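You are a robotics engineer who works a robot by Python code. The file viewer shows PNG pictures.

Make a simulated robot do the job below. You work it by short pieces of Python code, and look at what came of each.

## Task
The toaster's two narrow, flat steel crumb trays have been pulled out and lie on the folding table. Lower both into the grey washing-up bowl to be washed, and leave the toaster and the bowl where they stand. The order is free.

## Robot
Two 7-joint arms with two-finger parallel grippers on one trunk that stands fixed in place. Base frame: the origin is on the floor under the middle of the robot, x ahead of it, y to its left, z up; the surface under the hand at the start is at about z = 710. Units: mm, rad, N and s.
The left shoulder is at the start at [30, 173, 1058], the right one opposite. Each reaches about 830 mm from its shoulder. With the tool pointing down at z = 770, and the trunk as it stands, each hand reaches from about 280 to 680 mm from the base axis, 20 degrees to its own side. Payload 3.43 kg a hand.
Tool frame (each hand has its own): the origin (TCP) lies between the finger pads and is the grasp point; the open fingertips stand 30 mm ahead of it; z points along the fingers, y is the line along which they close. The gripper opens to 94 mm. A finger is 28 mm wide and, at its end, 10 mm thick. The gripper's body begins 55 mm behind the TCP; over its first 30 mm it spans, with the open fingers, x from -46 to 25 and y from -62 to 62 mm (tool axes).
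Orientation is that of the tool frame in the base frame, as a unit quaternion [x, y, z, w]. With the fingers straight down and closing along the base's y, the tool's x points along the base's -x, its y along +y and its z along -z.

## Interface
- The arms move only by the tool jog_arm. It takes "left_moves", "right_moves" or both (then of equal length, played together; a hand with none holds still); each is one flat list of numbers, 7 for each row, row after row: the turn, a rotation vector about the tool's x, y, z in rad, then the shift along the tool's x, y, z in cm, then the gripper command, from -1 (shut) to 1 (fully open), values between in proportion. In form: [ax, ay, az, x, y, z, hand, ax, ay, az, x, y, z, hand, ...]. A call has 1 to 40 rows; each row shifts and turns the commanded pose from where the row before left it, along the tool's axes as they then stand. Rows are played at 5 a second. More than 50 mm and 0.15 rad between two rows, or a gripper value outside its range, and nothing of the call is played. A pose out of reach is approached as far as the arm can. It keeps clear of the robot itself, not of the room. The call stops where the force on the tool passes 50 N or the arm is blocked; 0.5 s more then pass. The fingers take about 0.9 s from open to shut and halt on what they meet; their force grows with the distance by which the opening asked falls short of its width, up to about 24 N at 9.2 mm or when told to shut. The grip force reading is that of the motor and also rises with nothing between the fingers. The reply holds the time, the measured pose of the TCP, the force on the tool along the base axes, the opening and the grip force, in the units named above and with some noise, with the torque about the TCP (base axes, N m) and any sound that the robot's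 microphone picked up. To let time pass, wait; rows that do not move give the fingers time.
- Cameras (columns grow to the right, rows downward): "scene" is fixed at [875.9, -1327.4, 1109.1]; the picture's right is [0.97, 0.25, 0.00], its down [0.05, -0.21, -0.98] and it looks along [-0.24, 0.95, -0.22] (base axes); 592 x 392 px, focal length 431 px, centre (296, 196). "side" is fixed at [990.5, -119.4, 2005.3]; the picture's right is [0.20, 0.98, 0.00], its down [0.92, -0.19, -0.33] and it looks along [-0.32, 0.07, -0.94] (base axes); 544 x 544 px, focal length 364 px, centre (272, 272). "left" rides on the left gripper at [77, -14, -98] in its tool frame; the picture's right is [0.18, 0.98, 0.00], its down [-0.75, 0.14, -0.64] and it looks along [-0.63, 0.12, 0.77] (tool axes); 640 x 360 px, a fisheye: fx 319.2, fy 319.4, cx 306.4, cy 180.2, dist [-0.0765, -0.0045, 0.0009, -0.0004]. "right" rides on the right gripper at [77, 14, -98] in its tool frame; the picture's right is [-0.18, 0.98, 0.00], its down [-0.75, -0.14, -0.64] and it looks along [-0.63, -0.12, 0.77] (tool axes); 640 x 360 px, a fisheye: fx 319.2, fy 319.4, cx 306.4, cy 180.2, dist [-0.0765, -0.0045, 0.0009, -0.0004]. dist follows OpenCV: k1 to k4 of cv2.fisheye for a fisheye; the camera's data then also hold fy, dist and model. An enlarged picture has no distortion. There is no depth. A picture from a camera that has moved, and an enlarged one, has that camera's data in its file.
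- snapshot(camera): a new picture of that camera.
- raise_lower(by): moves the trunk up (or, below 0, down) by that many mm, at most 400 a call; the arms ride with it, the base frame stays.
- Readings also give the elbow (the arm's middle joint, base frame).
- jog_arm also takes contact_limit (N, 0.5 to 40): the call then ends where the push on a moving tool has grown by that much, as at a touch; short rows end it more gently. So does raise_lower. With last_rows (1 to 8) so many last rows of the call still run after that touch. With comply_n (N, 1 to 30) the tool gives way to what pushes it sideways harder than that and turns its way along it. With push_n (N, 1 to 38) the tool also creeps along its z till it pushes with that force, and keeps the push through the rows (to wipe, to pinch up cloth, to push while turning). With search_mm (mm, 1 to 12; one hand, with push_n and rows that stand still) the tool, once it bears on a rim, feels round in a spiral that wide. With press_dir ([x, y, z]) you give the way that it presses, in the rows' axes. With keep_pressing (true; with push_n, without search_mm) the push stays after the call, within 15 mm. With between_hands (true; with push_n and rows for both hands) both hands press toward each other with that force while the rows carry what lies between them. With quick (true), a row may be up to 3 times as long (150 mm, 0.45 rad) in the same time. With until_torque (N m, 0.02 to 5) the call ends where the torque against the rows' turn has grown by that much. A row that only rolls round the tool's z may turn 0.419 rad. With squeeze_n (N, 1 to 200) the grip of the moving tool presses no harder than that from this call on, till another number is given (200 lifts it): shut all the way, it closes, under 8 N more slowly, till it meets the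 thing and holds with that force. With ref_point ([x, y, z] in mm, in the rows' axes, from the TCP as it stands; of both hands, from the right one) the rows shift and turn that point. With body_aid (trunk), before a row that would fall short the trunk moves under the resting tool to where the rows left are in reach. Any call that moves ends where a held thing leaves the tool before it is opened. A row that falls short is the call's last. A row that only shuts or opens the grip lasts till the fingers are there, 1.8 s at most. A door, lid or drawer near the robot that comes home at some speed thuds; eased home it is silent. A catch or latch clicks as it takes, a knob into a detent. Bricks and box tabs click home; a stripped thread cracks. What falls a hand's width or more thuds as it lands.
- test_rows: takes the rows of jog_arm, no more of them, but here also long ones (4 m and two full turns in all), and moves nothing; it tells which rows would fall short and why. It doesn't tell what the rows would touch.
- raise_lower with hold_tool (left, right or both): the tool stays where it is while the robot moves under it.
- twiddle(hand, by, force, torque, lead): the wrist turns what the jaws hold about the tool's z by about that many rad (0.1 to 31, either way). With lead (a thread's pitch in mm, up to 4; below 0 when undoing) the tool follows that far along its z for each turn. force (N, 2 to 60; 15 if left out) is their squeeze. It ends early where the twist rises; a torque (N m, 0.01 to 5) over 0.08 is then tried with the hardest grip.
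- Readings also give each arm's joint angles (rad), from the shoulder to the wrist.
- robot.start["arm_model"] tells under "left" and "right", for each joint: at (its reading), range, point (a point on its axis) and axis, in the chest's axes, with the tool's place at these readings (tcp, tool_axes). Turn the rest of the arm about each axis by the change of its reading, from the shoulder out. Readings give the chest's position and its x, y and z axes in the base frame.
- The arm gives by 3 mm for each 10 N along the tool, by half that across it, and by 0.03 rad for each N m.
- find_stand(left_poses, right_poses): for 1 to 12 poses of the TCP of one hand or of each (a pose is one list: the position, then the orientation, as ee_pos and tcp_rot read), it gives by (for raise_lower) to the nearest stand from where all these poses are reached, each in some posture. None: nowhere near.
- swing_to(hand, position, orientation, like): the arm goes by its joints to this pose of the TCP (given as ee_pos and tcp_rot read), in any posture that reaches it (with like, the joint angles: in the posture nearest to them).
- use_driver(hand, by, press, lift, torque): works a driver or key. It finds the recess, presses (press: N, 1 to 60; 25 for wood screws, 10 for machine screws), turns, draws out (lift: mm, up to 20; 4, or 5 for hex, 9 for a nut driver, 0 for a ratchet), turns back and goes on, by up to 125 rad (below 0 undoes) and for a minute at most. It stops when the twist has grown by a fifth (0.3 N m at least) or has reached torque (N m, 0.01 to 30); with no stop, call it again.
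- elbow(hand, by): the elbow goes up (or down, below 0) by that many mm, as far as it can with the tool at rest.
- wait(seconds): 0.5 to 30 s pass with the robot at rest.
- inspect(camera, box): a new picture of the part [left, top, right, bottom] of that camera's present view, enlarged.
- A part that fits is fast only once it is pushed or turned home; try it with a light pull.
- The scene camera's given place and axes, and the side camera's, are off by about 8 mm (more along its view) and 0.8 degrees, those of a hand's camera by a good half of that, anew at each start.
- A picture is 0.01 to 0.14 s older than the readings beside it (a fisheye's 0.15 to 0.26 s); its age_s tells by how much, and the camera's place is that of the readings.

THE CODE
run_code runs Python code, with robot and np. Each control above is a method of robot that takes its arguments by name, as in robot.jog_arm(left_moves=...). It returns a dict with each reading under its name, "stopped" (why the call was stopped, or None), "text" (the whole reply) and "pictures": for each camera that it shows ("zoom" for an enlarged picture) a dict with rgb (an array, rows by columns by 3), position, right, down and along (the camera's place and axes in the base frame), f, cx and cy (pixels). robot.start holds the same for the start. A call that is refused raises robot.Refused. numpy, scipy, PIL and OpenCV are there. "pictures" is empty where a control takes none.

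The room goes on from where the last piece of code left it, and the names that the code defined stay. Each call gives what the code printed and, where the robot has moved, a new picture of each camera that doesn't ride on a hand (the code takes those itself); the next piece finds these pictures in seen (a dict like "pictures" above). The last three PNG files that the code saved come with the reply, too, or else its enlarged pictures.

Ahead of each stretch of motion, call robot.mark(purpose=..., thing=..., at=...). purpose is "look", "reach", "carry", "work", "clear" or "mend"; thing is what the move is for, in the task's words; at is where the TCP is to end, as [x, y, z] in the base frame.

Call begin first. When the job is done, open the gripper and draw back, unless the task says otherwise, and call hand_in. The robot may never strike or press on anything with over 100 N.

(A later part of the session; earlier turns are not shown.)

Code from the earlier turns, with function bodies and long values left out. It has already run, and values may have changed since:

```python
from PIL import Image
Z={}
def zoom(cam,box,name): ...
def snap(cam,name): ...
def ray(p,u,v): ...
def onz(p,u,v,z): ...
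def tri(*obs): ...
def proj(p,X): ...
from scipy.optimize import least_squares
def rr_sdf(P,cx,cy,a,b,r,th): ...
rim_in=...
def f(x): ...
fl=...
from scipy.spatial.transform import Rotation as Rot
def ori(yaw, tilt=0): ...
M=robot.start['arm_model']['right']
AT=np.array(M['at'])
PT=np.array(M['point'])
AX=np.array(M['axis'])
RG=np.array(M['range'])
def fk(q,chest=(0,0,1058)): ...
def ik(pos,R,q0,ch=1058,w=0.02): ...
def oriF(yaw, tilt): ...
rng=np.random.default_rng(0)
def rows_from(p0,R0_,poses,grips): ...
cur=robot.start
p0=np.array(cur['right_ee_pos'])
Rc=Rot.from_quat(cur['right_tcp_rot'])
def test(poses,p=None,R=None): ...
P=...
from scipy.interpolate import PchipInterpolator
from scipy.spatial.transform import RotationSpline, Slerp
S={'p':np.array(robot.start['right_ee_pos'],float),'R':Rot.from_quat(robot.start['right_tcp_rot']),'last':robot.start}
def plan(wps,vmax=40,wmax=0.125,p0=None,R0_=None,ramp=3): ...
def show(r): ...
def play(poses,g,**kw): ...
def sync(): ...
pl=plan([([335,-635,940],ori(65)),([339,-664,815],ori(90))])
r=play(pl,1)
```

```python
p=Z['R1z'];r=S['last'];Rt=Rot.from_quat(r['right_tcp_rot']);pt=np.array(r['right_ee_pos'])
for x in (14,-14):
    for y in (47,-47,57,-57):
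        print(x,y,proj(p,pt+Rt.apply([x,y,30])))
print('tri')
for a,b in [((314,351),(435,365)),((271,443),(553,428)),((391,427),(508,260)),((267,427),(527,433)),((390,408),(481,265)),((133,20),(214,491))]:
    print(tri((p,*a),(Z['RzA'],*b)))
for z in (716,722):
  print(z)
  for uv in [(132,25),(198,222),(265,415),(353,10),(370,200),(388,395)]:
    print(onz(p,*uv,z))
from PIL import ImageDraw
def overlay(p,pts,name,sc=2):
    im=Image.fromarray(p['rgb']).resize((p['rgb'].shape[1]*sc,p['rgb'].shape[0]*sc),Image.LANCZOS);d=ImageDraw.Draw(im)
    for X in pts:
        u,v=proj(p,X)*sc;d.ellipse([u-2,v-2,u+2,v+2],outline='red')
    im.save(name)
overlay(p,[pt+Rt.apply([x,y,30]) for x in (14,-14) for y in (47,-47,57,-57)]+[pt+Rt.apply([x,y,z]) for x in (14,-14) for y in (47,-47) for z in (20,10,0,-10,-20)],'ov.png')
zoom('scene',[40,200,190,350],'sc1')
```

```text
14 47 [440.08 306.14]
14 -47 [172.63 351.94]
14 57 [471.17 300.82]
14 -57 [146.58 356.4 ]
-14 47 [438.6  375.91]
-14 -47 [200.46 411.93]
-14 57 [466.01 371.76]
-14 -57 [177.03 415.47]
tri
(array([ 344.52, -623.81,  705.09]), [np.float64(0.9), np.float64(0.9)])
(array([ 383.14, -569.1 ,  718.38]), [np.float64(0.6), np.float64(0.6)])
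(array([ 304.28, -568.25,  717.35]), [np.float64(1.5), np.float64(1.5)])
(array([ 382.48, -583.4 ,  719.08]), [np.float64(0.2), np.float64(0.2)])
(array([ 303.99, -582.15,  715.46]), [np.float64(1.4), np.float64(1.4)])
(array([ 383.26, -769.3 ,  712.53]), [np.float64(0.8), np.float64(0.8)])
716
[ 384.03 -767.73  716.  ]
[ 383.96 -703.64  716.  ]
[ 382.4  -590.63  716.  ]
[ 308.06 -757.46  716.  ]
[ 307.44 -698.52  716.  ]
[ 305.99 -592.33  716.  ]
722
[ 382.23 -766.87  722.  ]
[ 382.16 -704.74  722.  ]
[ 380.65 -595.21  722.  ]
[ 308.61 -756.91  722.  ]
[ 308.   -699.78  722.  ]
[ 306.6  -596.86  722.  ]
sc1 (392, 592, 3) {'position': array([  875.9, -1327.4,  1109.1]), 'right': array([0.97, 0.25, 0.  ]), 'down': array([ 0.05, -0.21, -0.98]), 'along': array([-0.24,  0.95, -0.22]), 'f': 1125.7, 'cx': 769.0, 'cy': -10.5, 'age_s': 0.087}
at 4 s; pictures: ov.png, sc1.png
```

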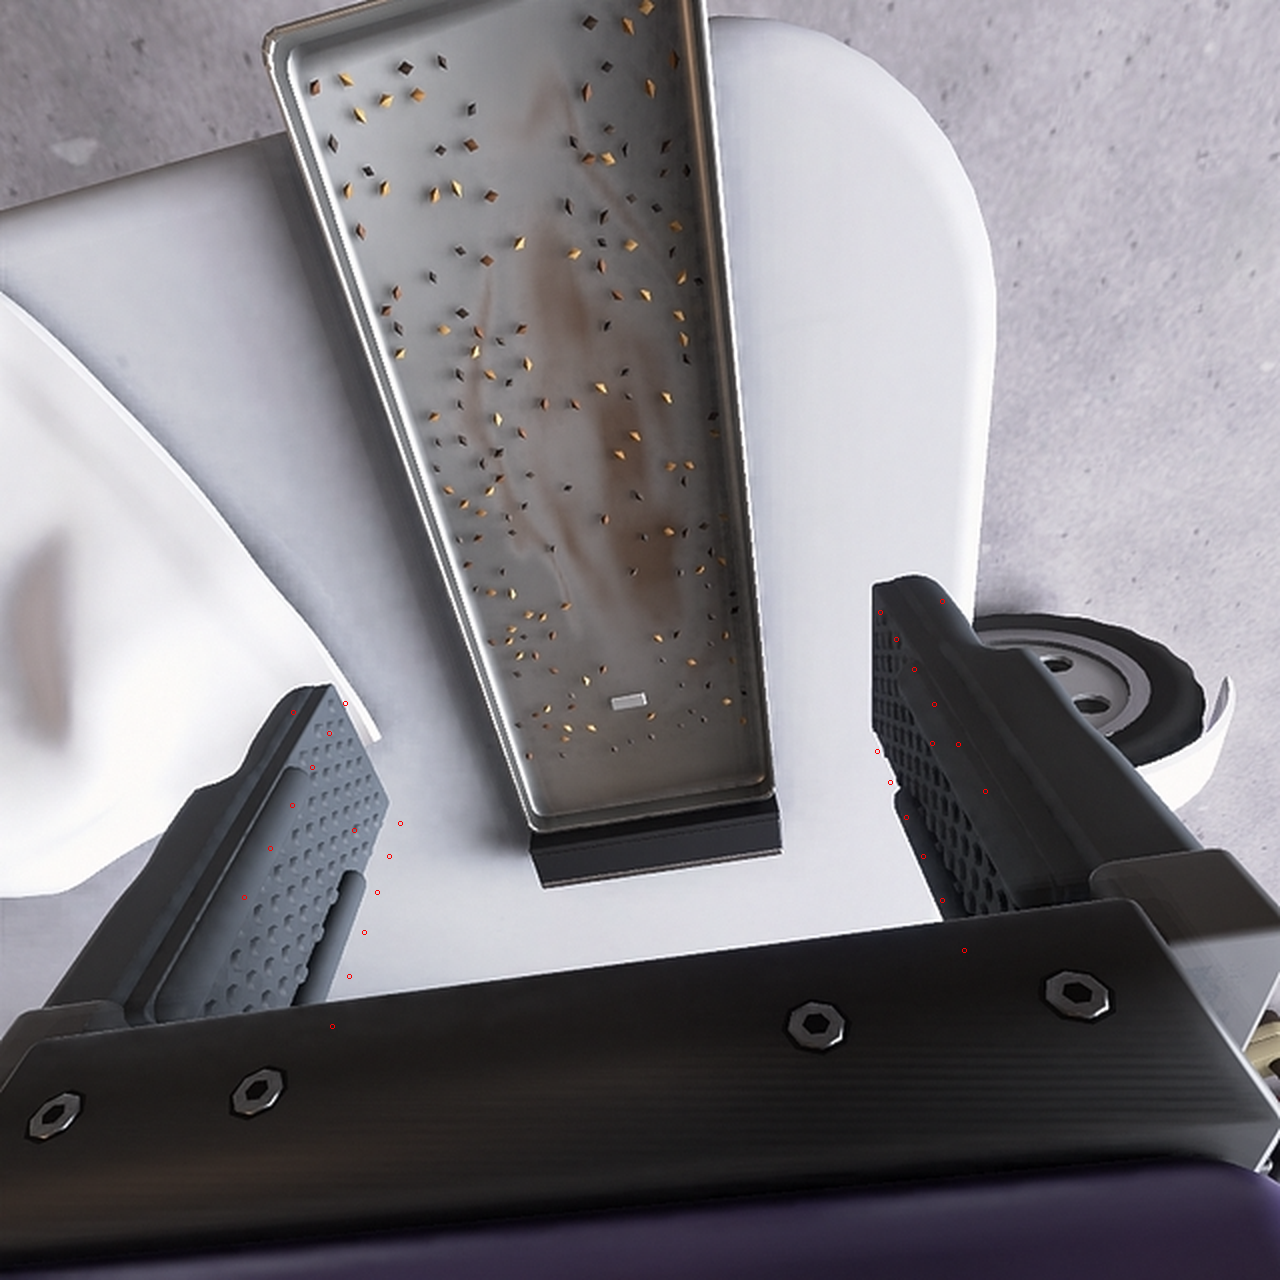

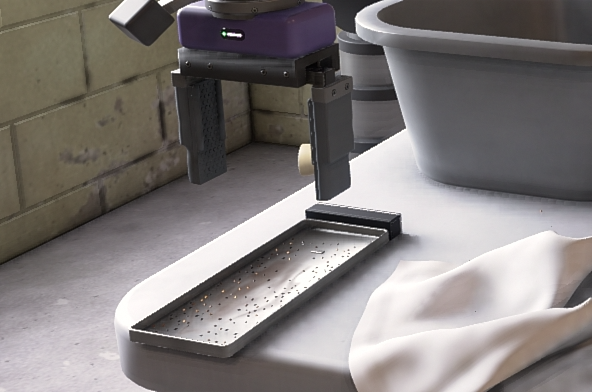

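```python
def corr(p,c):
    q=dict(p);B=np.array([p['right'],p['down'],p['along']]).T
    q['position']=np.array(p['position'])+B@c[:3]
    B2=B@Rot.from_rotvec(np.radians(c[3:6])).as_matrix()
    q['right'],q['down'],q['along']=B2.T
    return q
pt1,Rt1=pt.copy(),Rt
fing=[((14,47,30),(437,291.5)),((-14,47,30),(436.5,367)),((14,-47,30),(166,342)),((-14,-47,30),(194.5,401.5))]
pairs=[((314,351),(435,365)),((271,443),(553,428)),((391,427),(508,260)),((267,427),(527,433)),((390,408),(481,265)),((133,20),(214,491))]
def res(c):
    p1=corr(Z['R1z'],c);p0_=corr(Z['RzA'],c)
    o=[(proj(p1,pt1+Rt1.apply(X))-uv)/1.5 for X,uv in fing]
    o.append(c[:3]/3);o.append(c[3:]/0.3)
    for a,b in pairs:
        X,_=tri((p1,*a),(p0_,*b));o.append((proj(p1,X)-a)/3);o.append((proj(p0_,X)-b)/3)
    return np.concatenate(o)
s=least_squares(res,np.zeros(6));C=s.x;print(C,s.fun[:8])
p1=corr(Z['R1z'],C);p0_=corr(Z['RzA'],C)
for a,b in pairs:print(tri((p1,*a),(p0_,*b)))
for uv in [(132,25),(198,222),(265,415),(353,10),(370,200),(388,395)]:print(onz(p1,*uv,714))
```

```text
[ 1.86  4.32  2.19  0.3  -0.12  0.07] [ 0.07  1.02 -0.17 -1.    0.17 -0.62  0.47  1.12]
(array([ 344.55, -621.93,  709.53]), [np.float64(0.3), np.float64(0.3)])
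(array([ 383.02, -567.72,  721.72]), [np.float64(0.8), np.float64(0.8)])
(array([ 305.06, -567.01,  721.  ]), [np.float64(0.5), np.float64(0.5)])
(array([ 382.3 , -581.89,  722.58]), [np.float64(1.1), np.float64(1.1)])
(array([ 304.73, -580.78,  719.34]), [np.float64(0.3), np.float64(0.3)])
(array([ 381.98, -764.78,  718.83]), [np.float64(0.4), np.float64(0.4)])
[ 383.92 -764.4   714.  ]
[ 383.9  -699.31  714.  ]
[ 382.42 -585.09  714.  ]
[ 306.74 -753.77  714.  ]
[ 306.28 -693.94  714.  ]
[ 305.12 -586.62  714.  ]
at 4 s; pictures: none, as the robot has not moved
```

```python
robot.mark(purpose='reach',thing='crumb tray by the table corner',at=[344,-660,741])
pl=plan([([344,-660,755],ori(90.4))],vmax=25,ramp=2);print(len(pl))
r=play(pl,1)
snap('right','R2');zoom('right',[130,0,490,260],'R2z');zoom('scene',[40,230,190,350],'sc2')
p2=corr(Z['R2z'],C)
```

```text
4
stopped None t 4.7 pos [344.0, -658.4, 753.6] cmd [ 344. -660.  755.] rot err deg [-0.16 -0.    0.09]
 F [-0.1, 0.0, -0.8] T [-0.04, -0.06, -0.03] gap 94.0 grip 0.2 q [1.016, 1.002, 0.033, 0.923, -0.267, 0.932, -2.452] elbow [183.5, -453.0, 1109.2] chest [-1.0, 0.9, 1058.2]
  | right joints allow a turn about the tool's z of: [5.934, -0.698]
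R2z (640, 640, 3) {'position': array([ 329.7, -735.3,  850.3]), 'right': array([-0.98,  0.18, -0.  ]), 'down': array([0.13, 0.76, 0.64]), 'along': array([ 0.11,  0.63, -0.77]), 'f': 400.9, 'cx': 310.5, 'cy': 420.9, 'age_s': 0.227}
sc2 (392, 592, 3) {'position': array([  875.9, -1327.4,  1109.1]), 'right': array([0.97, 0.25, 0.  ]), 'down': array([ 0.05, -0.21, -0.98]), 'along': array([-0.24,  0.95, -0.22]), 'f': 1407.1, 'cx': 887.3, 'cy': -111.1, 'age_s': 0.093}
at 5 s; pictures: scene, side, R2.png, R2z.png, sc2.png
```

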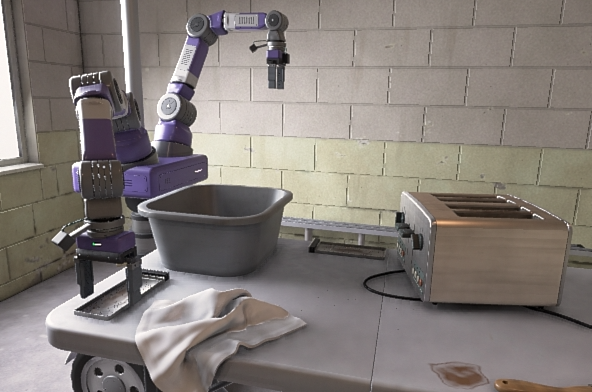

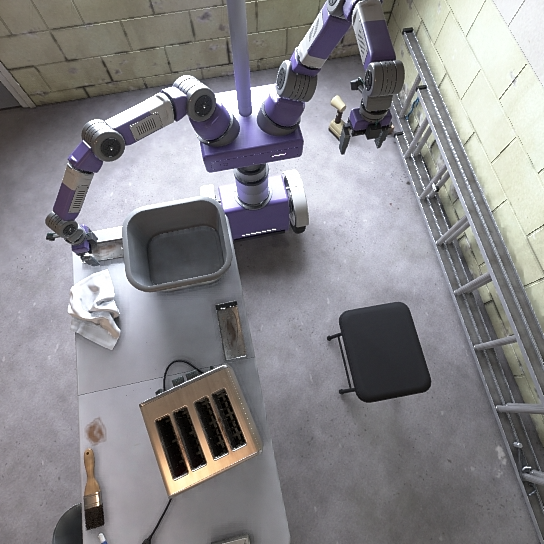

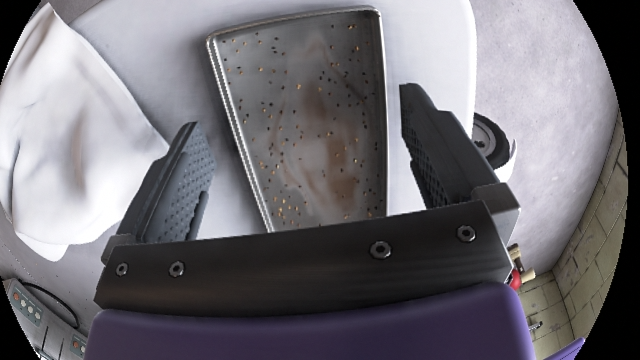

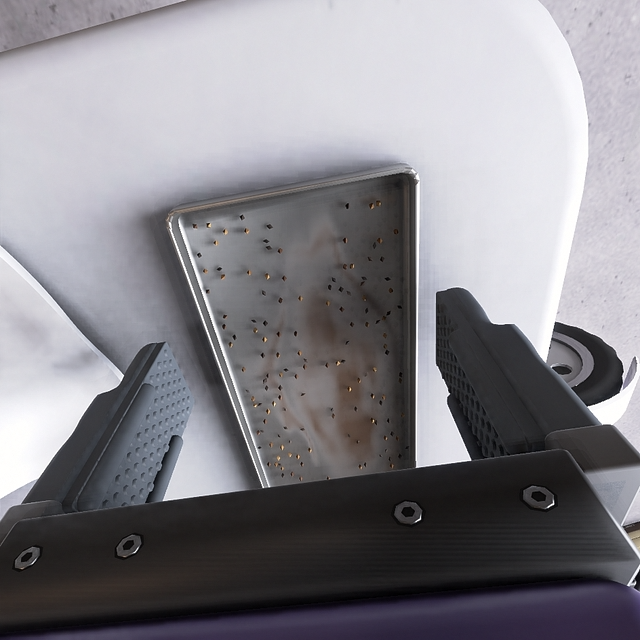

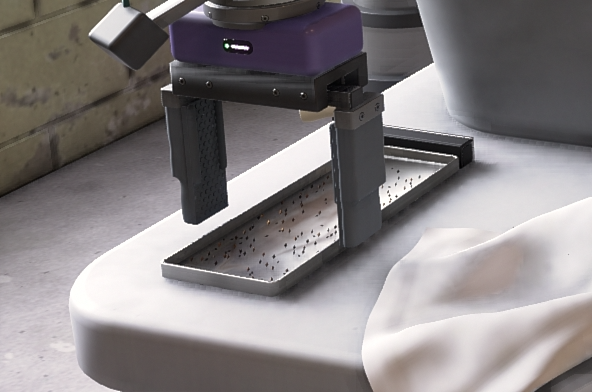

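```python
for uv in [(166,217),(210,340),(262,486),(420,180),(418,320),(415,464),(178,207),(408,164)]:print(uv,onz(p2,*uv,718))
print('scene now')
for uv in [(162,263),(274,285),(472,138)]:print(onz(Z['sc2'],*uv,726))
print('scene before')
for uv in [(51,287),(216,316),(503,94)]:print(onz(Z['scA'],*uv,726))
zoom('side',[50,215,140,305],'sideA2')
zoom('side',[105,175,285,375],'sideAll2')
zoom('scene',[40,260,175,350],'scA2')
```

```text
(166, 217) [ 377.64 -708.83  718.  ]
(210, 340) [ 378.46 -666.7   718.  ]
(262, 486) [ 380.17 -584.69  718.  ]
(420, 180) [ 301.59 -704.94  718.  ]
(418, 320) [ 302.64 -661.08  718.  ]
(415, 464) [ 304.85 -587.07  718.  ]
(178, 207) [ 372.99 -710.77  718.  ]
(408, 164) [ 304.89 -709.51  718.  ]
scene now
[ 289.14 -713.86  726.  ]
[ 368.22 -720.01  726.  ]
[ 363.76 -504.54  726.  ]
scene before
[ 292.34 -771.24  726.  ]
[ 371.8  -773.58  726.  ]
[ 362.22 -558.73  726.  ]
sideA2 (544, 544, 3) {'position': array([ 990.5, -119.4, 2005.3]), 'right': array([0.2 , 0.98, 0.  ]), 'down': array([ 0.92, -0.19, -0.33]), 'along': array([-0.32,  0.07, -0.94]), 'f': 2196.9, 'cx': 1341.9, 'cy': 344.5, 'age_s': 0.094}
sideAll2 (544, 544, 3) {'position': array([ 990.5, -119.4, 2005.3]), 'right': array([0.2 , 0.98, 0.  ]), 'down': array([ 0.92, -0.19, -0.33]), 'along': array([-0.32,  0.07, -0.94]), 'f': 988.6, 'cx': 481.4, 'cy': 263.8, 'age_s': 0.094}
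scA2 (392, 592, 3) {'position': array([  875.9, -1327.4,  1109.1]), 'right': array([0.97, 0.25, 0.  ]), 'down': array([ 0.05, -0.21, -0.98]), 'along': array([-0.24,  0.95, -0.22]), 'f': 1876.2, 'cx': 1117.0, 'cy': -278.8, 'age_s': 0.093}
at 5 s; pictures: sideA2.png, sideAll2.png, scA2.png
```

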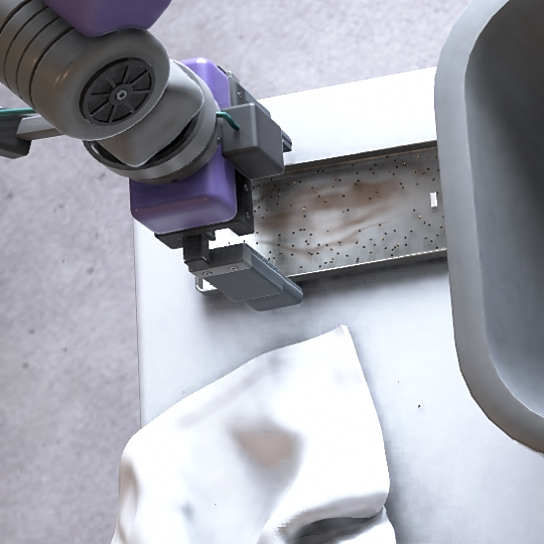

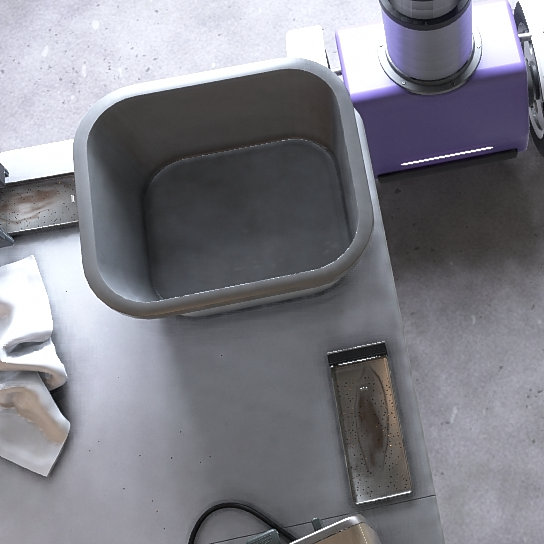

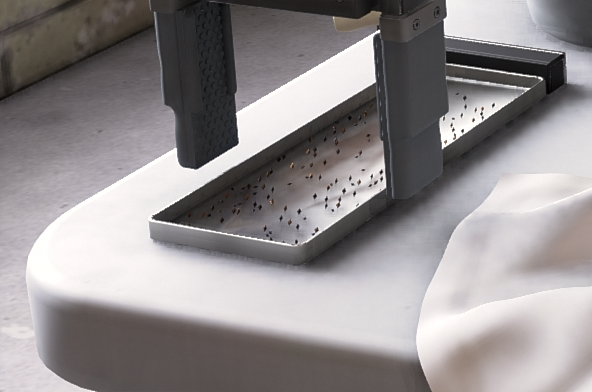

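```python
robot.mark(purpose='reach',thing='crumb tray by the table corner',at=[342,-605,741])
pl=plan([([342.5,-622,754],ori(89.2)),([342,-606,749],ori(88.7))],vmax=22,ramp=2);print(len(pl))
r=play(pl,1)
p3=corr(zoom('right',[130,0,490,260],'R3z'),C)
# where the tray's walls are expected
overlay(p3,[[x+(y+707)*0.024,y,718] for x in (301.6,377.6) for y in range(-710,-540,15)],'ov.png',1)
```

```text
4
stopped None t 6.4 pos [341.7, -605.3, 748.0] cmd [ 342. -606.  749.] rot err deg [-0.33 -0.16  0.17]
 F [-0.1, -0.6, -0.4] T [0.01, 0.02, 0.03] gap 94.0 grip 0.0 q [0.953, 0.873, -0.007, 1.269, -0.293, 0.728, -2.314] elbow [186.4, -441.3, 1151.4] chest [-1.0, 0.9, 1058.2]
  | right joints allow a turn about the tool's z of: [6.109, -1.047]
R3z (640, 640, 3) {'position': array([ 324.7, -680.4,  844.8]), 'right': array([-0.98,  0.2 , -0.  ]), 'down': array([0.15, 0.75, 0.64]), 'along': array([ 0.13,  0.63, -0.77]), 'f': 400.9, 'cx': 310.5, 'cy': 420.9, 'age_s': 0.246}
at 6 s; pictures: scene, side, R3z.png, ov.png
```

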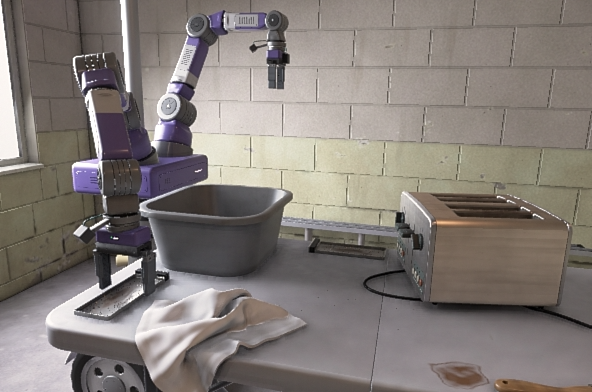

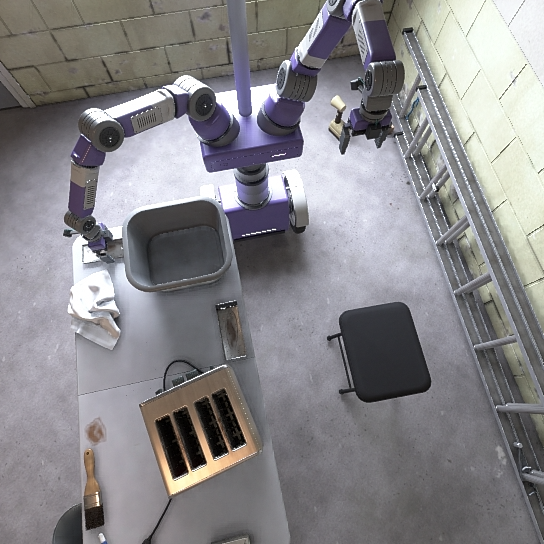

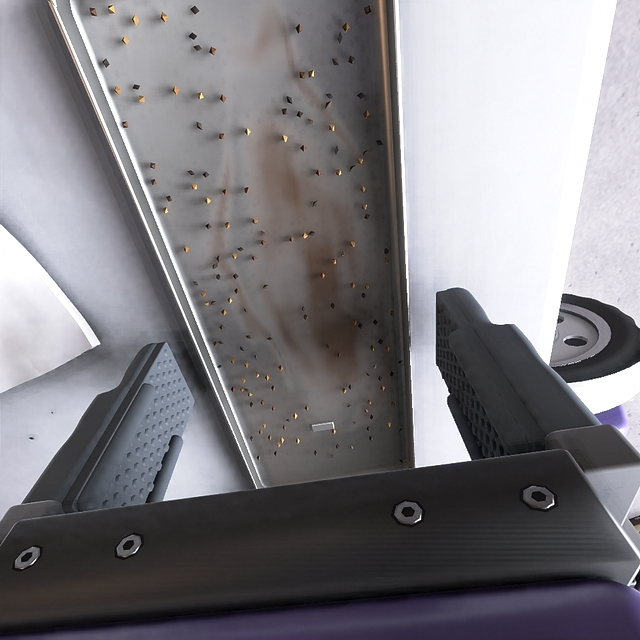

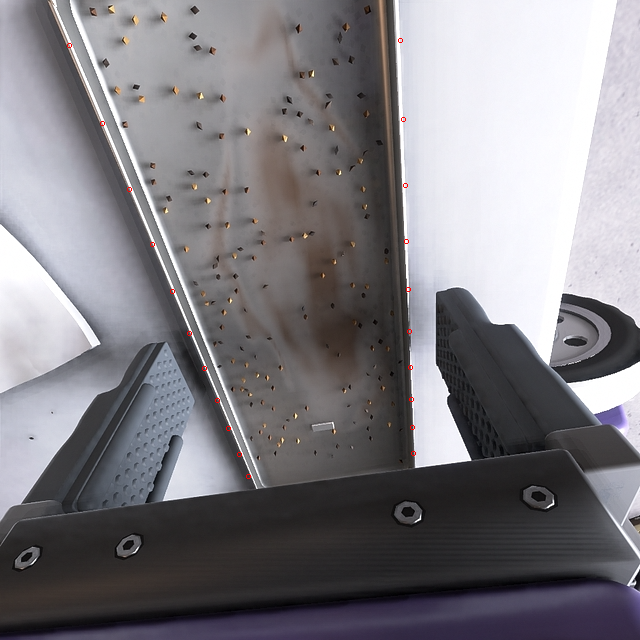

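```python
pl=[(S['p']+[0,0,-1.6*i],S['R']) for i in range(1,11)]
r=play(pl,1,contact_limit=2.5)
```

```text
stopped stopped in row 7 (right hand): the force on the tool changed by as much as was asked; the commanded pose now lies on the row's line, as far along as the tool got t 8.4 pos [341.8, -605.8, 740.3] cmd [ 342. -606.  733.] rot err deg [-0.24 -0.08  0.17]
 F [-1.1, 0.4, 0.5] T [0.01, 0.03, -0.05] gap 94.0 grip 0.1 q [0.955, 0.894, -0.007, 1.255, -0.295, 0.723, -2.314] elbow [188.3, -443.8, 1142.5] chest [-1.0, 0.9, 1058.2]
  | right joints allow a turn about the tool's z of: [6.109, -1.047]
  | stopped in row 7 (right hand): the force on the tool changed by as much as was asked; the commanded pose now lies on the row's line, as far along as the tool got
at 8 s; pictures: scene, side
```

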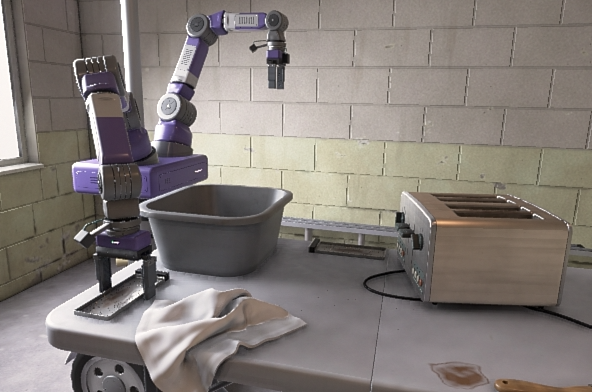

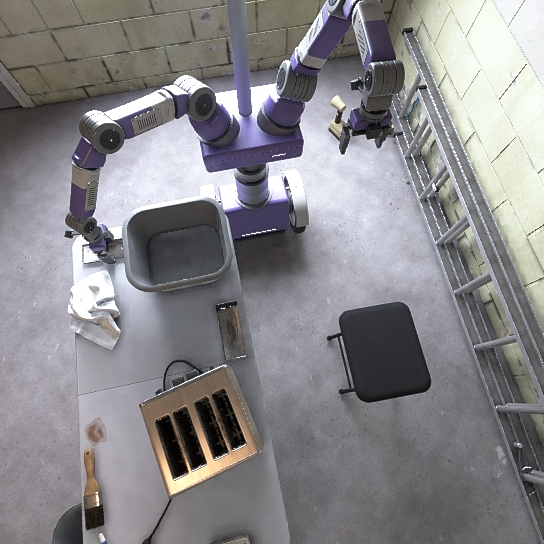

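```python
S['p']=np.array([342,-606,740.3])
pl=[(S['p']+[0,0,0.8],S['R'])]*4
r=play(pl,[0.75,0.5,-1,-1])
p4=corr(zoom('right',[130,0,490,260],'R4z'),C)
zoom('scene',[60,240,195,330],'sc4')
```

```text
stopped None t 9.7 pos [340.9, -606.9, 740.4] cmd [ 342.  -606.   741.1] rot err deg [-0.24 -0.08  0.17]
 F [-1.1, -0.3, 0.3] T [0.02, 0.02, -0.01] gap 77.5 grip 23.5 q [0.956, 0.892, -0.007, 1.251, -0.293, 0.726, -2.316] elbow [185.7, -445.4, 1142.2] chest [-1.0, 0.9, 1058.2]
  | right joints allow a turn about the tool's z of: [6.109, -1.047]
R4z (640, 640, 3) {'position': array([ 325. , -682. ,  839.1]), 'right': array([-0.98,  0.21,  0.  ]), 'down': array([0.16, 0.75, 0.64]), 'along': array([ 0.13,  0.63, -0.77]), 'f': 400.9, 'cx': 310.5, 'cy': 420.9, 'age_s': 0.25}
sc4 (392, 592, 3) {'position': array([  875.9, -1327.4,  1109.1]), 'right': array([0.97, 0.25, 0.  ]), 'down': array([ 0.05, -0.21, -0.98]), 'along': array([-0.24,  0.95, -0.22]), 'f': 1876.2, 'cx': 1029.9, 'cy': -191.6, 'age_s': 0.082}
at 10 s; pictures: scene, side, R4z.png, sc4.png
```

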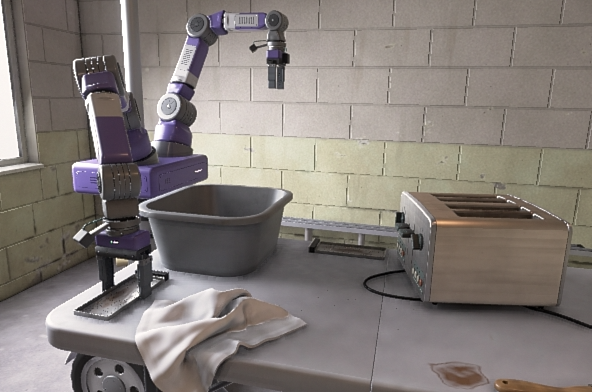

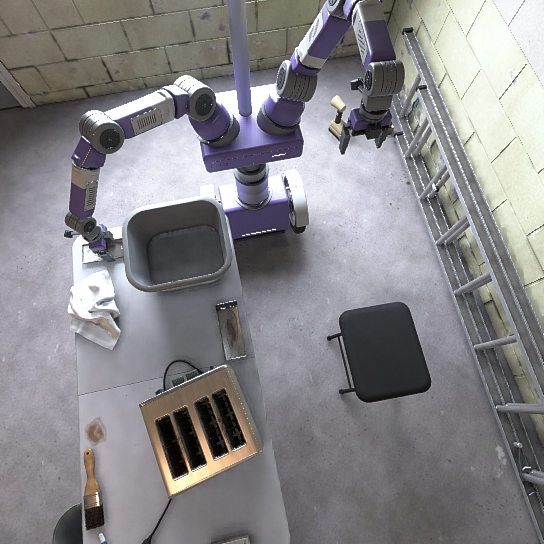

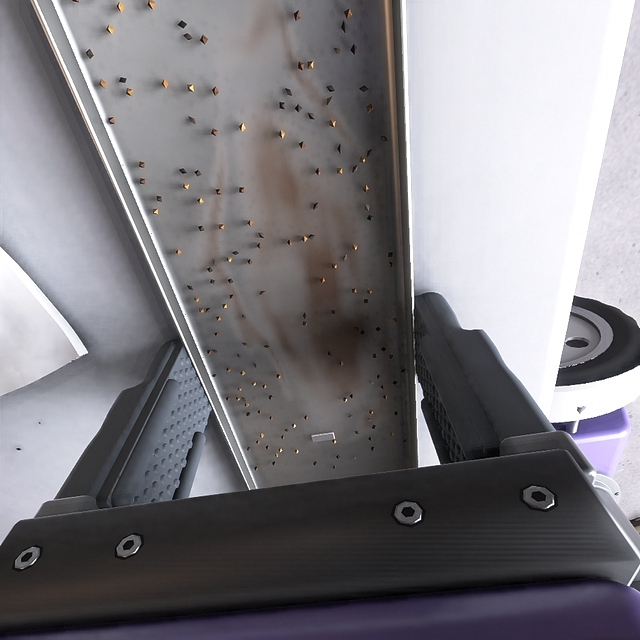

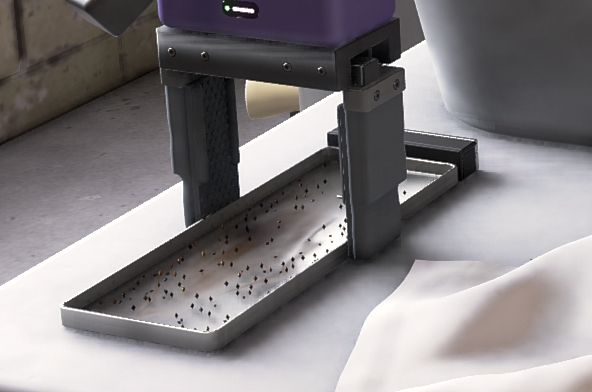

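```python
robot.mark(purpose='carry',thing='crumb tray into the washing-up bowl',at=[375,-330,744])
pl=plan([([342,-622,790],ori(88.7)),([344,-634,870],ori(88.8)),([348,-612,928],ori(89)),([358,-520,940],ori(89.5)),([372,-380,936],ori(90)),([376,-330,912],ori(90))],vmax=36,ramp=4);print(len(pl))
for p_,R_ in pl:print(p_,end=' ')
r=play(pl,-1)
snap('right','R5');p5=corr(zoom('right',[0,0,640,360],'R5z'),C)
zoom('scene',[120,110,315,290],'sc5')
```

```text
17
[ 342.   -609.19  749.19] [ 342.   -615.15  765.54] [ 342.   -622.14  790.67] [ 342.49 -629.14  824.75] [ 343.6  -633.65  859.22] [ 345.05 -630.39  893.65] [ 347.39 -615.94  924.92] [ 351.47 -583.44  935.16] [ 355.03 -549.04  938.91] [ 358.58 -514.44  939.99] [ 362.21 -479.83  939.71] [ 365.78 -445.23  938.97] [ 369.2  -410.62  937.69] [ 372.34 -376.04  935.54] [ 374.32 -352.01  925.93] [ 375.46 -337.31  916.69] [ 376. -330.  912.] stopped None t 13.5 pos [373.6, -330.8, 913.7] cmd [ 376. -330.  912.] rot err deg [-0.08 -0.08 -0.16]
 F [-0.4, 0.4, -0.1] T [0.01, 0.0, -0.02] gap 77.4 grip 23.7 q [0.414, 0.309, 0.07, 2.051, -0.538, 0.731, -1.522] elbow [150.4, -323.0, 1320.0] chest [-1.0, 0.9, 1058.2]
  | right joints allow a turn about the tool's z of: [5.934, -1.571]
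R5z (640, 640, 3) {'position': array([ 360.9, -408. , 1010.7]), 'right': array([-0.98,  0.19, -0.  ]), 'down': array([0.14, 0.75, 0.64]), 'along': array([ 0.12,  0.63, -0.77]), 'f': 149.2, 'cx': 319.8, 'cy': 319.8, 'age_s': 0.248}
sc5 (392, 592, 3) {'position': array([  875.9, -1327.4,  1109.1]), 'right': array([0.97, 0.25, 0.  ]), 'down': array([ 0.05, -0.21, -0.98]), 'along': array([-0.24,  0.95, -0.22]), 'f': 938.1, 'cx': 467.0, 'cy': 187.3, 'age_s': 0.081}
at 14 s; pictures: scene, side, R5.png, R5z.png, sc5.png
```

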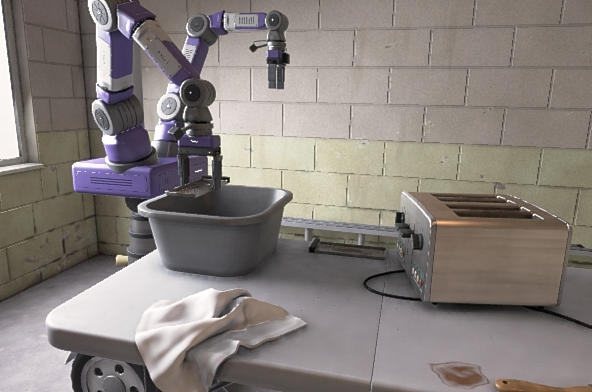

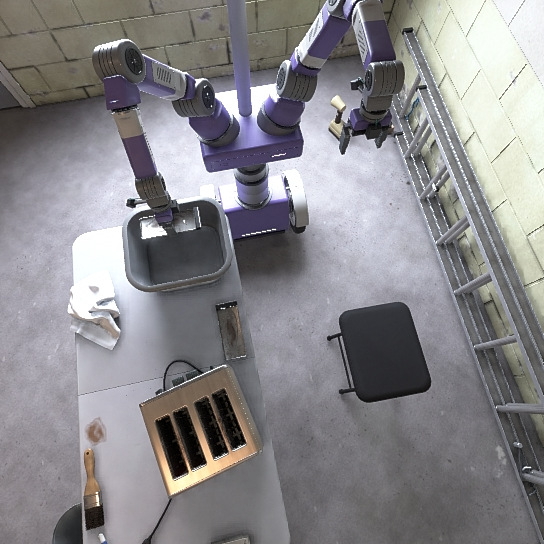

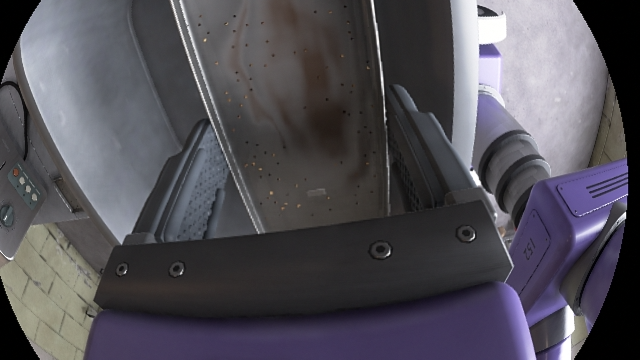

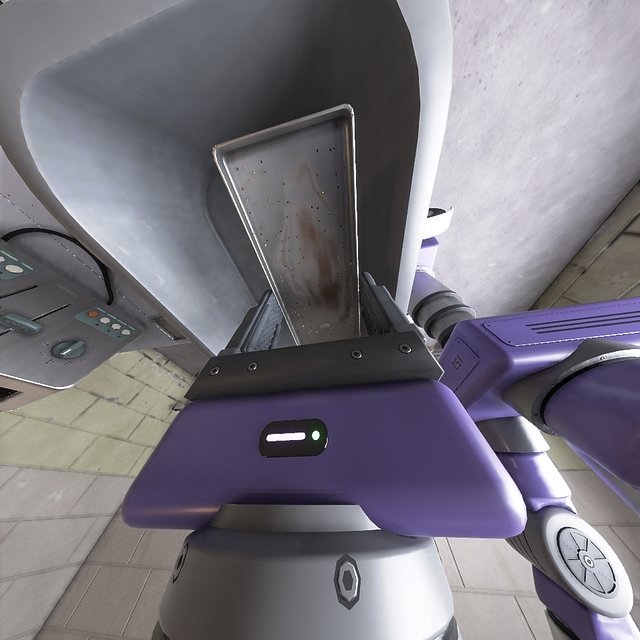

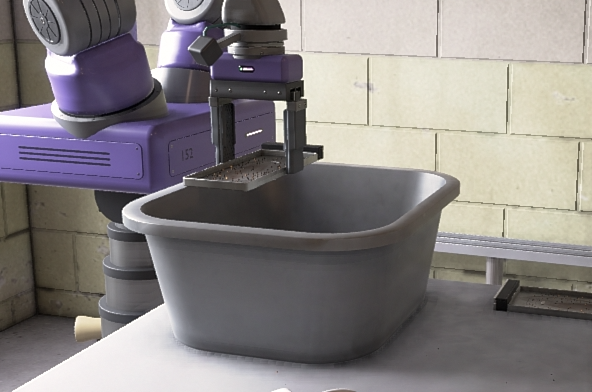

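```python
pb=corr(Z['RzBowl'],C);pr5=corr(Z['R5'],C)
obs=[(pb,rim_in['RzBowl']),(p5,[(412,35),(419,80),(418,140),(408,215),(396,290),(22,100),(25,140),(45,185),(100,260),(160,325),(40,70),(100,42),(170,12)])]
def f(x):return np.concatenate([rr_sdf(np.array([onz(k,u,v,x[6]) for u,v in pts]),*x[:6]) for k,pts in obs])
s=least_squares(f,[420,-335,135,160,60,0,860]);print(s.x,s.x[5]*57.3,s.fun);rim=s.x
obs2=[(pb,fl['RzBowl']),(pr5,[(128,20),(135,50),(160,100),(180,145)])]
def f(x):return np.concatenate([rr_sdf(np.array([onz(k,u,v,720) for u,v in pts]),*x[:6]) for k,pts in obs2])
s=least_squares(f,[420,-335,115,135,60,0]);print(s.x,s.x[5]*57.3,s.fun);flo=s.x
def rr_pts(cx,cy,a,b,r,th,z,n=6):
    o=[]
    for k,(sx,sy) in enumerate([(1,1),(-1,1),(-1,-1),(1,-1)]):
        for t in np.linspace(k*np.pi/2,(k+1)*np.pi/2,n):o.append([sx*(a-r)+r*np.cos(t),sy*(b-r)+r*np.sin(t)])
    o=np.array(o);o=np.concatenate([np.linspace(o[i],o[(i+1)%len(o)],max(1,int(np.linalg.norm(o[i]-o[(i+1)%len(o)])/12)),endpoint=False) for i in range(len(o))])
    c,s_=np.cos(th),np.sin(th)
    return np.c_[cx+c*o[:,0]-s_*o[:,1],cy+s_*o[:,0]+c*o[:,1],np.full(len(o),z)]
overlay(p5,np.r_[rr_pts(*rim),rr_pts(*flo,720)],'ov.png',2)
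b=dict(pb);b['rgb']=(255*(pb['rgb']/255.)**0.6).astype(np.uint8)
overlay(b,np.r_[rr_pts(*rim),rr_pts(*flo,720)],'ov2.png',2)
```

```text
[ 438.41 -327.7   153.77  162.15   85.86   -0.    854.64] -0.26259858328445157 [  6.55   8.37  -0.67  -4.29  -0.62   3.9    4.51  -3.19  -0.85  -2.24 -11.69   0.83   3.41   3.24   0.76  -3.07  -3.73  -4.42  -2.15  -3.46  -5.41   0.84
  16.82  -1.03  -0.97  -1.43]
[ 427.24 -330.84  117.39  137.19   66.46    0.  ] 0.179118144834615 [-2.54  1.62  0.82 -1.17 -1.69  1.56  1.24  0.1  -1.2  -0.99 -1.74 -0.01  1.3   1.77  4.75 -2.4  -1.43]
at 14 s; pictures: ov.png, ov2.png
```

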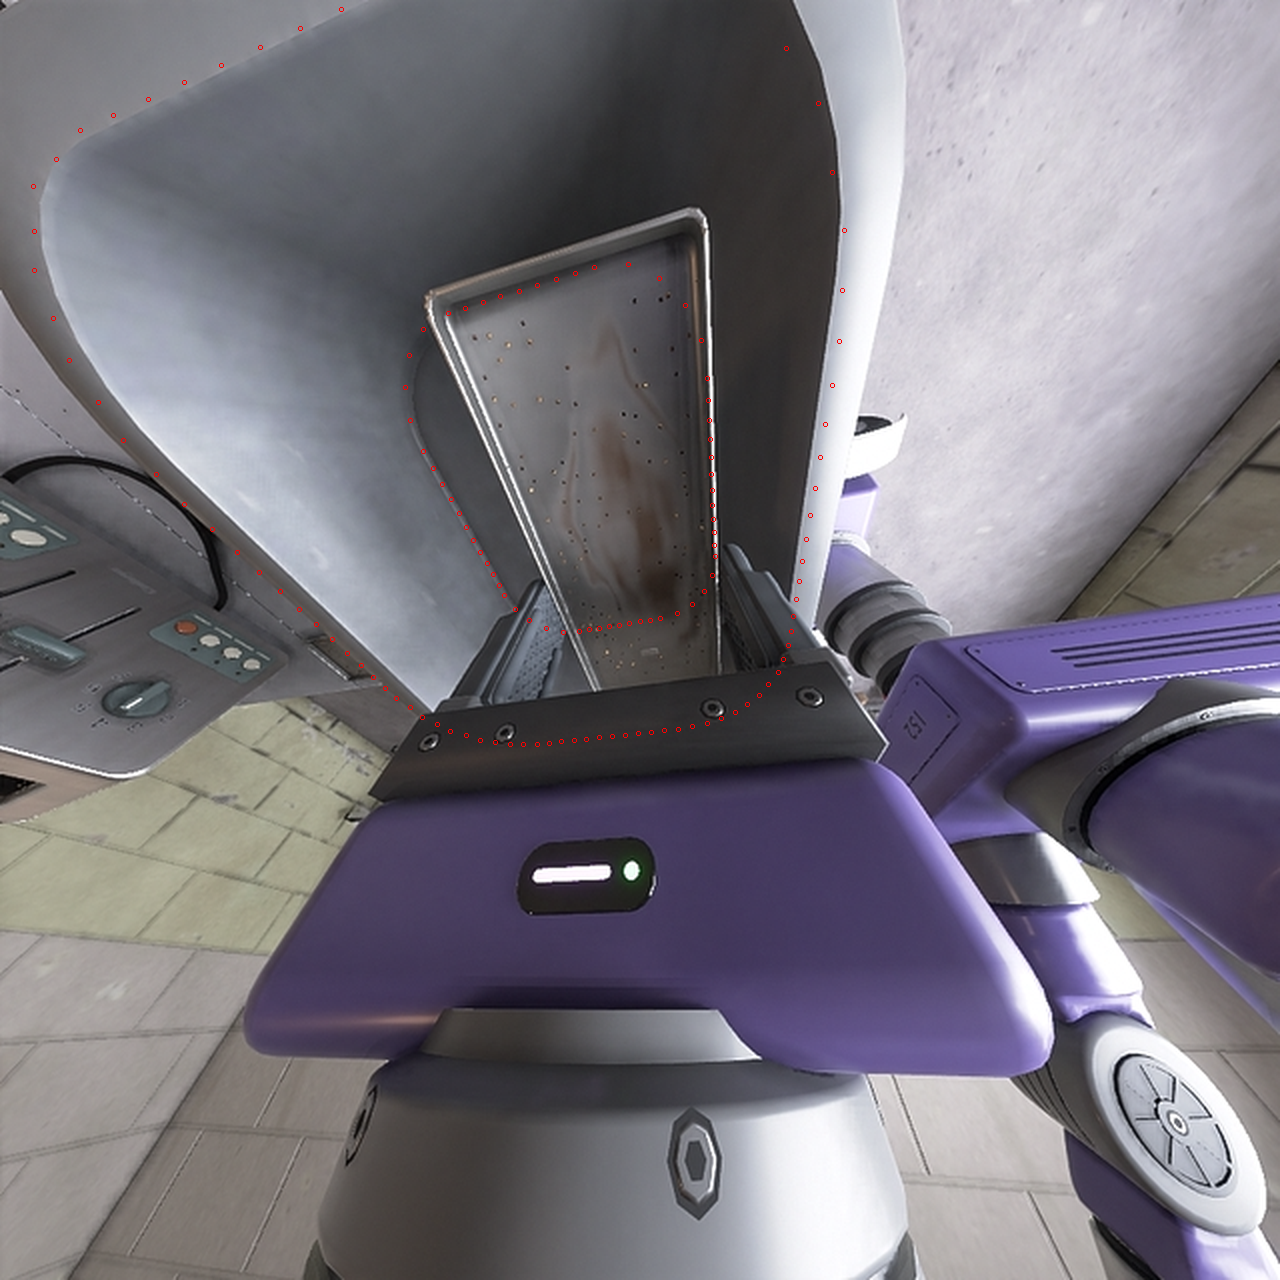

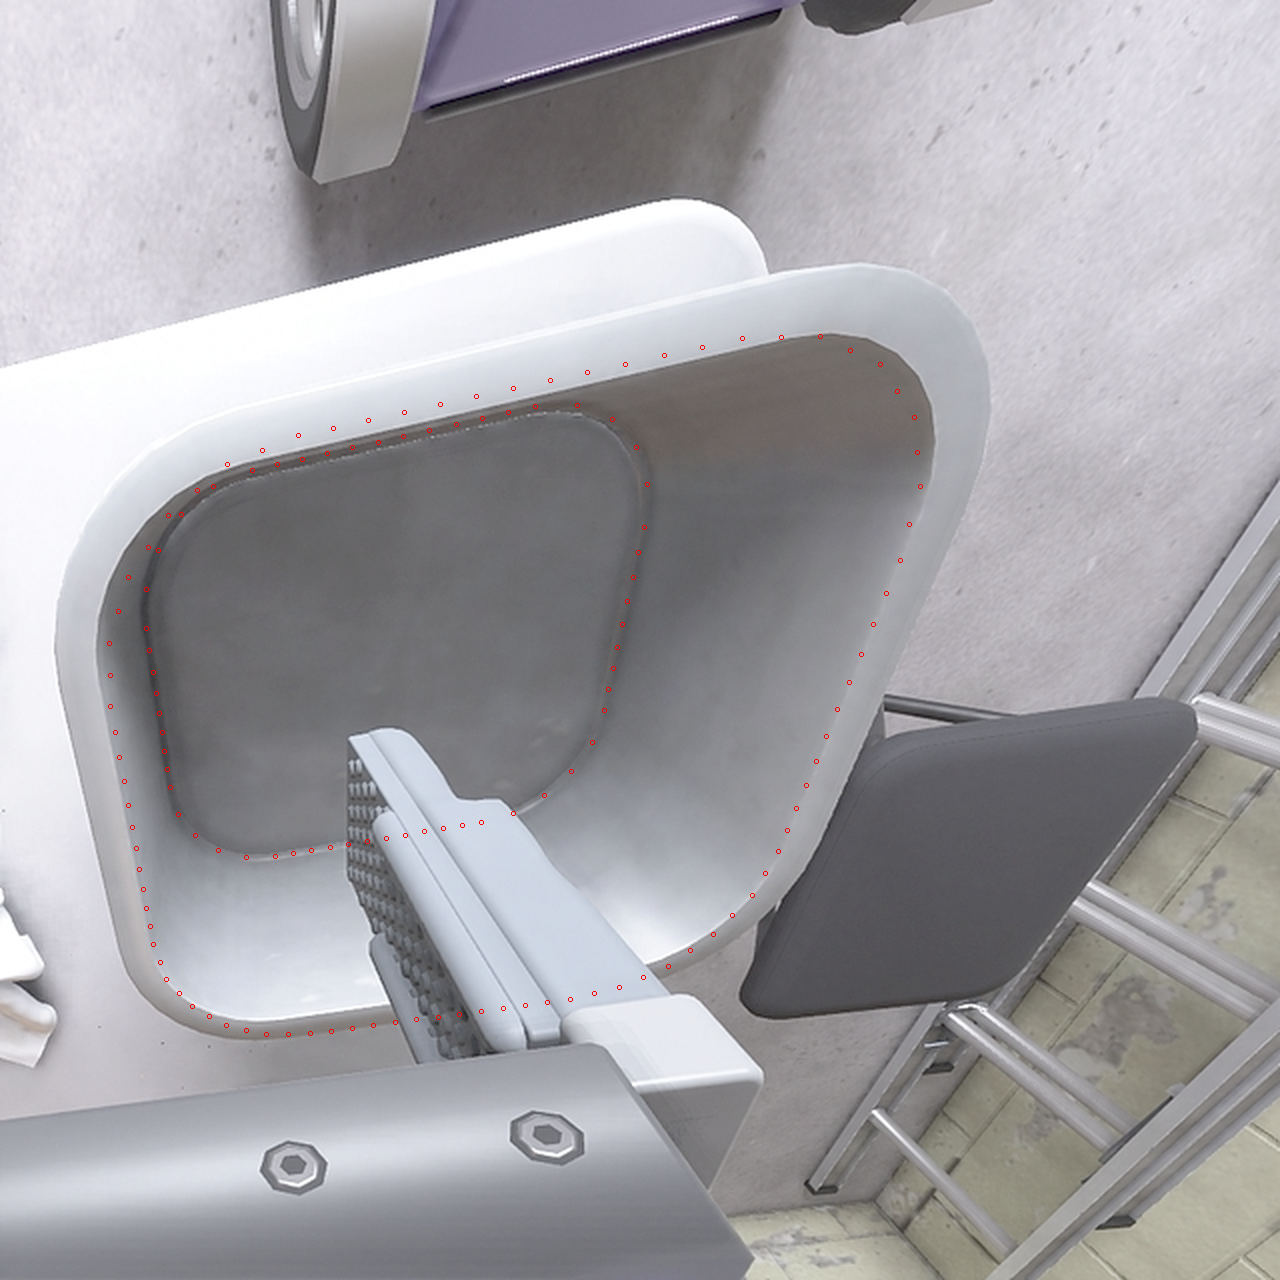

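```python
obs=[(pb,rim_in['RzBowl']),(p5,[(u/2,v/2) for u,v in [(820,60),(835,130),(838,200),(825,340),(808,480),(794,590),(340,12),(200,80),(75,140),(45,190),(44,250),(70,330),(130,420),(260,552),(380,668)]])]
def f(x):return np.concatenate([rr_sdf(np.array([onz(k,u,v,x[6]) for u,v in pts]),*x[:6]) for k,pts in obs])
s=least_squares(f,[420,-335,135,160,60,0,860]);print(s.x,s.x[5]*57.3,s.fun);rim=s.x
assert abs(rim[0]-427)<6 and abs(rim[1]+331)<7
pl=plan([([377,-326,759],ori(90))],vmax=30,ramp=3);print(len(pl))
r=play(pl,-1)
if r['stopped'] is None and abs(r['right_wrist_force'][2])<2.5:
    pl=[(S['p']+[0,0,-2*i],S['R']) for i in range(1,11)]
    r=play(pl,-1,contact_limit=3)
snap('right','R6');p6=corr(zoom('right',[60,0,560,300],'R6z'),C)
zoom('side',[105,175,255,325],'side6')
```

```text
[ 433.43 -328.18  145.84  163.03   71.5     0.01  853.06] 0.34908919000450067 [ 1.79  3.42 -1.04 -1.52 -0.8   0.67  1.76 -1.65 -0.46  0.29 -5.51  0.46  2.06  0.1  -0.17 -0.99 -0.98  0.05  0.96 -0.84 -0.7  -0.46 -1.11 -0.97 -0.11  0.16
  1.9   3.7 ]
Traceback (most recent call last):
  File "code19", line 5, in <module>
    assert abs(rim[0]-427)<6 and abs(rim[1]+331)<7
           ^^^^^^^^^^^^^^^^^^^^^^^^^^^^^^^^^^^^^^^
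AssertionError
at 14 s; pictures: none, as the robot has not moved
```

```python
pl=plan([([378,-325,759],ori(90))],vmax=30,ramp=3);print(len(pl))
r=play(pl,-1)
if r['stopped'] is None and abs(r['right_wrist_force'][2])<2.5:
    pl=[(S['p']+[0,0,-2*i],S['R']) for i in range(1,11)]
    r=play(pl,-1,contact_limit=3)
snap('right','R6');p6=corr(zoom('right',[60,0,560,300],'R6z'),C)
zoom('side',[105,175,255,325],'side6')
```

```text
8
stopped None t 15.5 pos [378.4, -326.2, 759.0] cmd [ 378. -325.  759.] rot err deg [-0.   -0.16 -0.32]
 F [0.0, 0.1, -0.8] T [0.0, -0.02, -0.01] gap 77.4 grip 23.5 q [0.374, 0.709, -0.115, 2.021, -0.766, 0.346, -1.306] elbow [249.0, -334.3, 1234.6] chest [-0.9, 0.9, 1058.2]
  | right joints allow a turn about the tool's z of: [6.109, -2.094]
stopped stopped in row 9 (right hand): the force on the tool changed by as much as was asked; the commanded pose now lies on the row's line, as far along as the tool got t 17.9 pos [376.7, -324.4, 745.5] cmd [ 378. -325.  739.] rot err deg [-0.08 -0.08 -0.16]
 F [-1.3, -0.5, -0.6] T [-0.08, 0.0, 0.02] gap 77.4 grip 23.7 q [0.361, 0.752, -0.138, 2.009, -0.782, 0.314, -1.283] elbow [259.6, -330.5, 1224.4] chest [-1.1, 0.9, 1058.2]
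  | right joints allow a turn about the tool's z of: [6.109, -2.094]
  | stopped in row 9 (right hand): the force on the tool changed by as much as was asked; the commanded pose now lies on the row's line, as far along as the tool got
R6z (640, 640, 3) {'position': array([ 361.5, -400.7,  841.3]), 'right': array([-0.98,  0.19, -0.  ]), 'down': array([0.14, 0.75, 0.64]), 'along': array([ 0.12,  0.63, -0.77]), 'f': 219.5, 'cx': 308.7, 'cy': 372.4, 'age_s': 0.233}
side6 (544, 544, 3) {'position': array([ 990.5, -119.4, 2005.3]), 'right': array([0.2 , 0.98, 0.  ]), 'down': array([ 0.92, -0.19, -0.33]), 'along': array([-0.32,  0.07, -0.94]), 'f': 1318.1, 'cx': 605.7, 'cy': 351.8, 'age_s': 0.097}
at 20 s; pictures: scene, side, R6.png, R6z.png, side6.png
```

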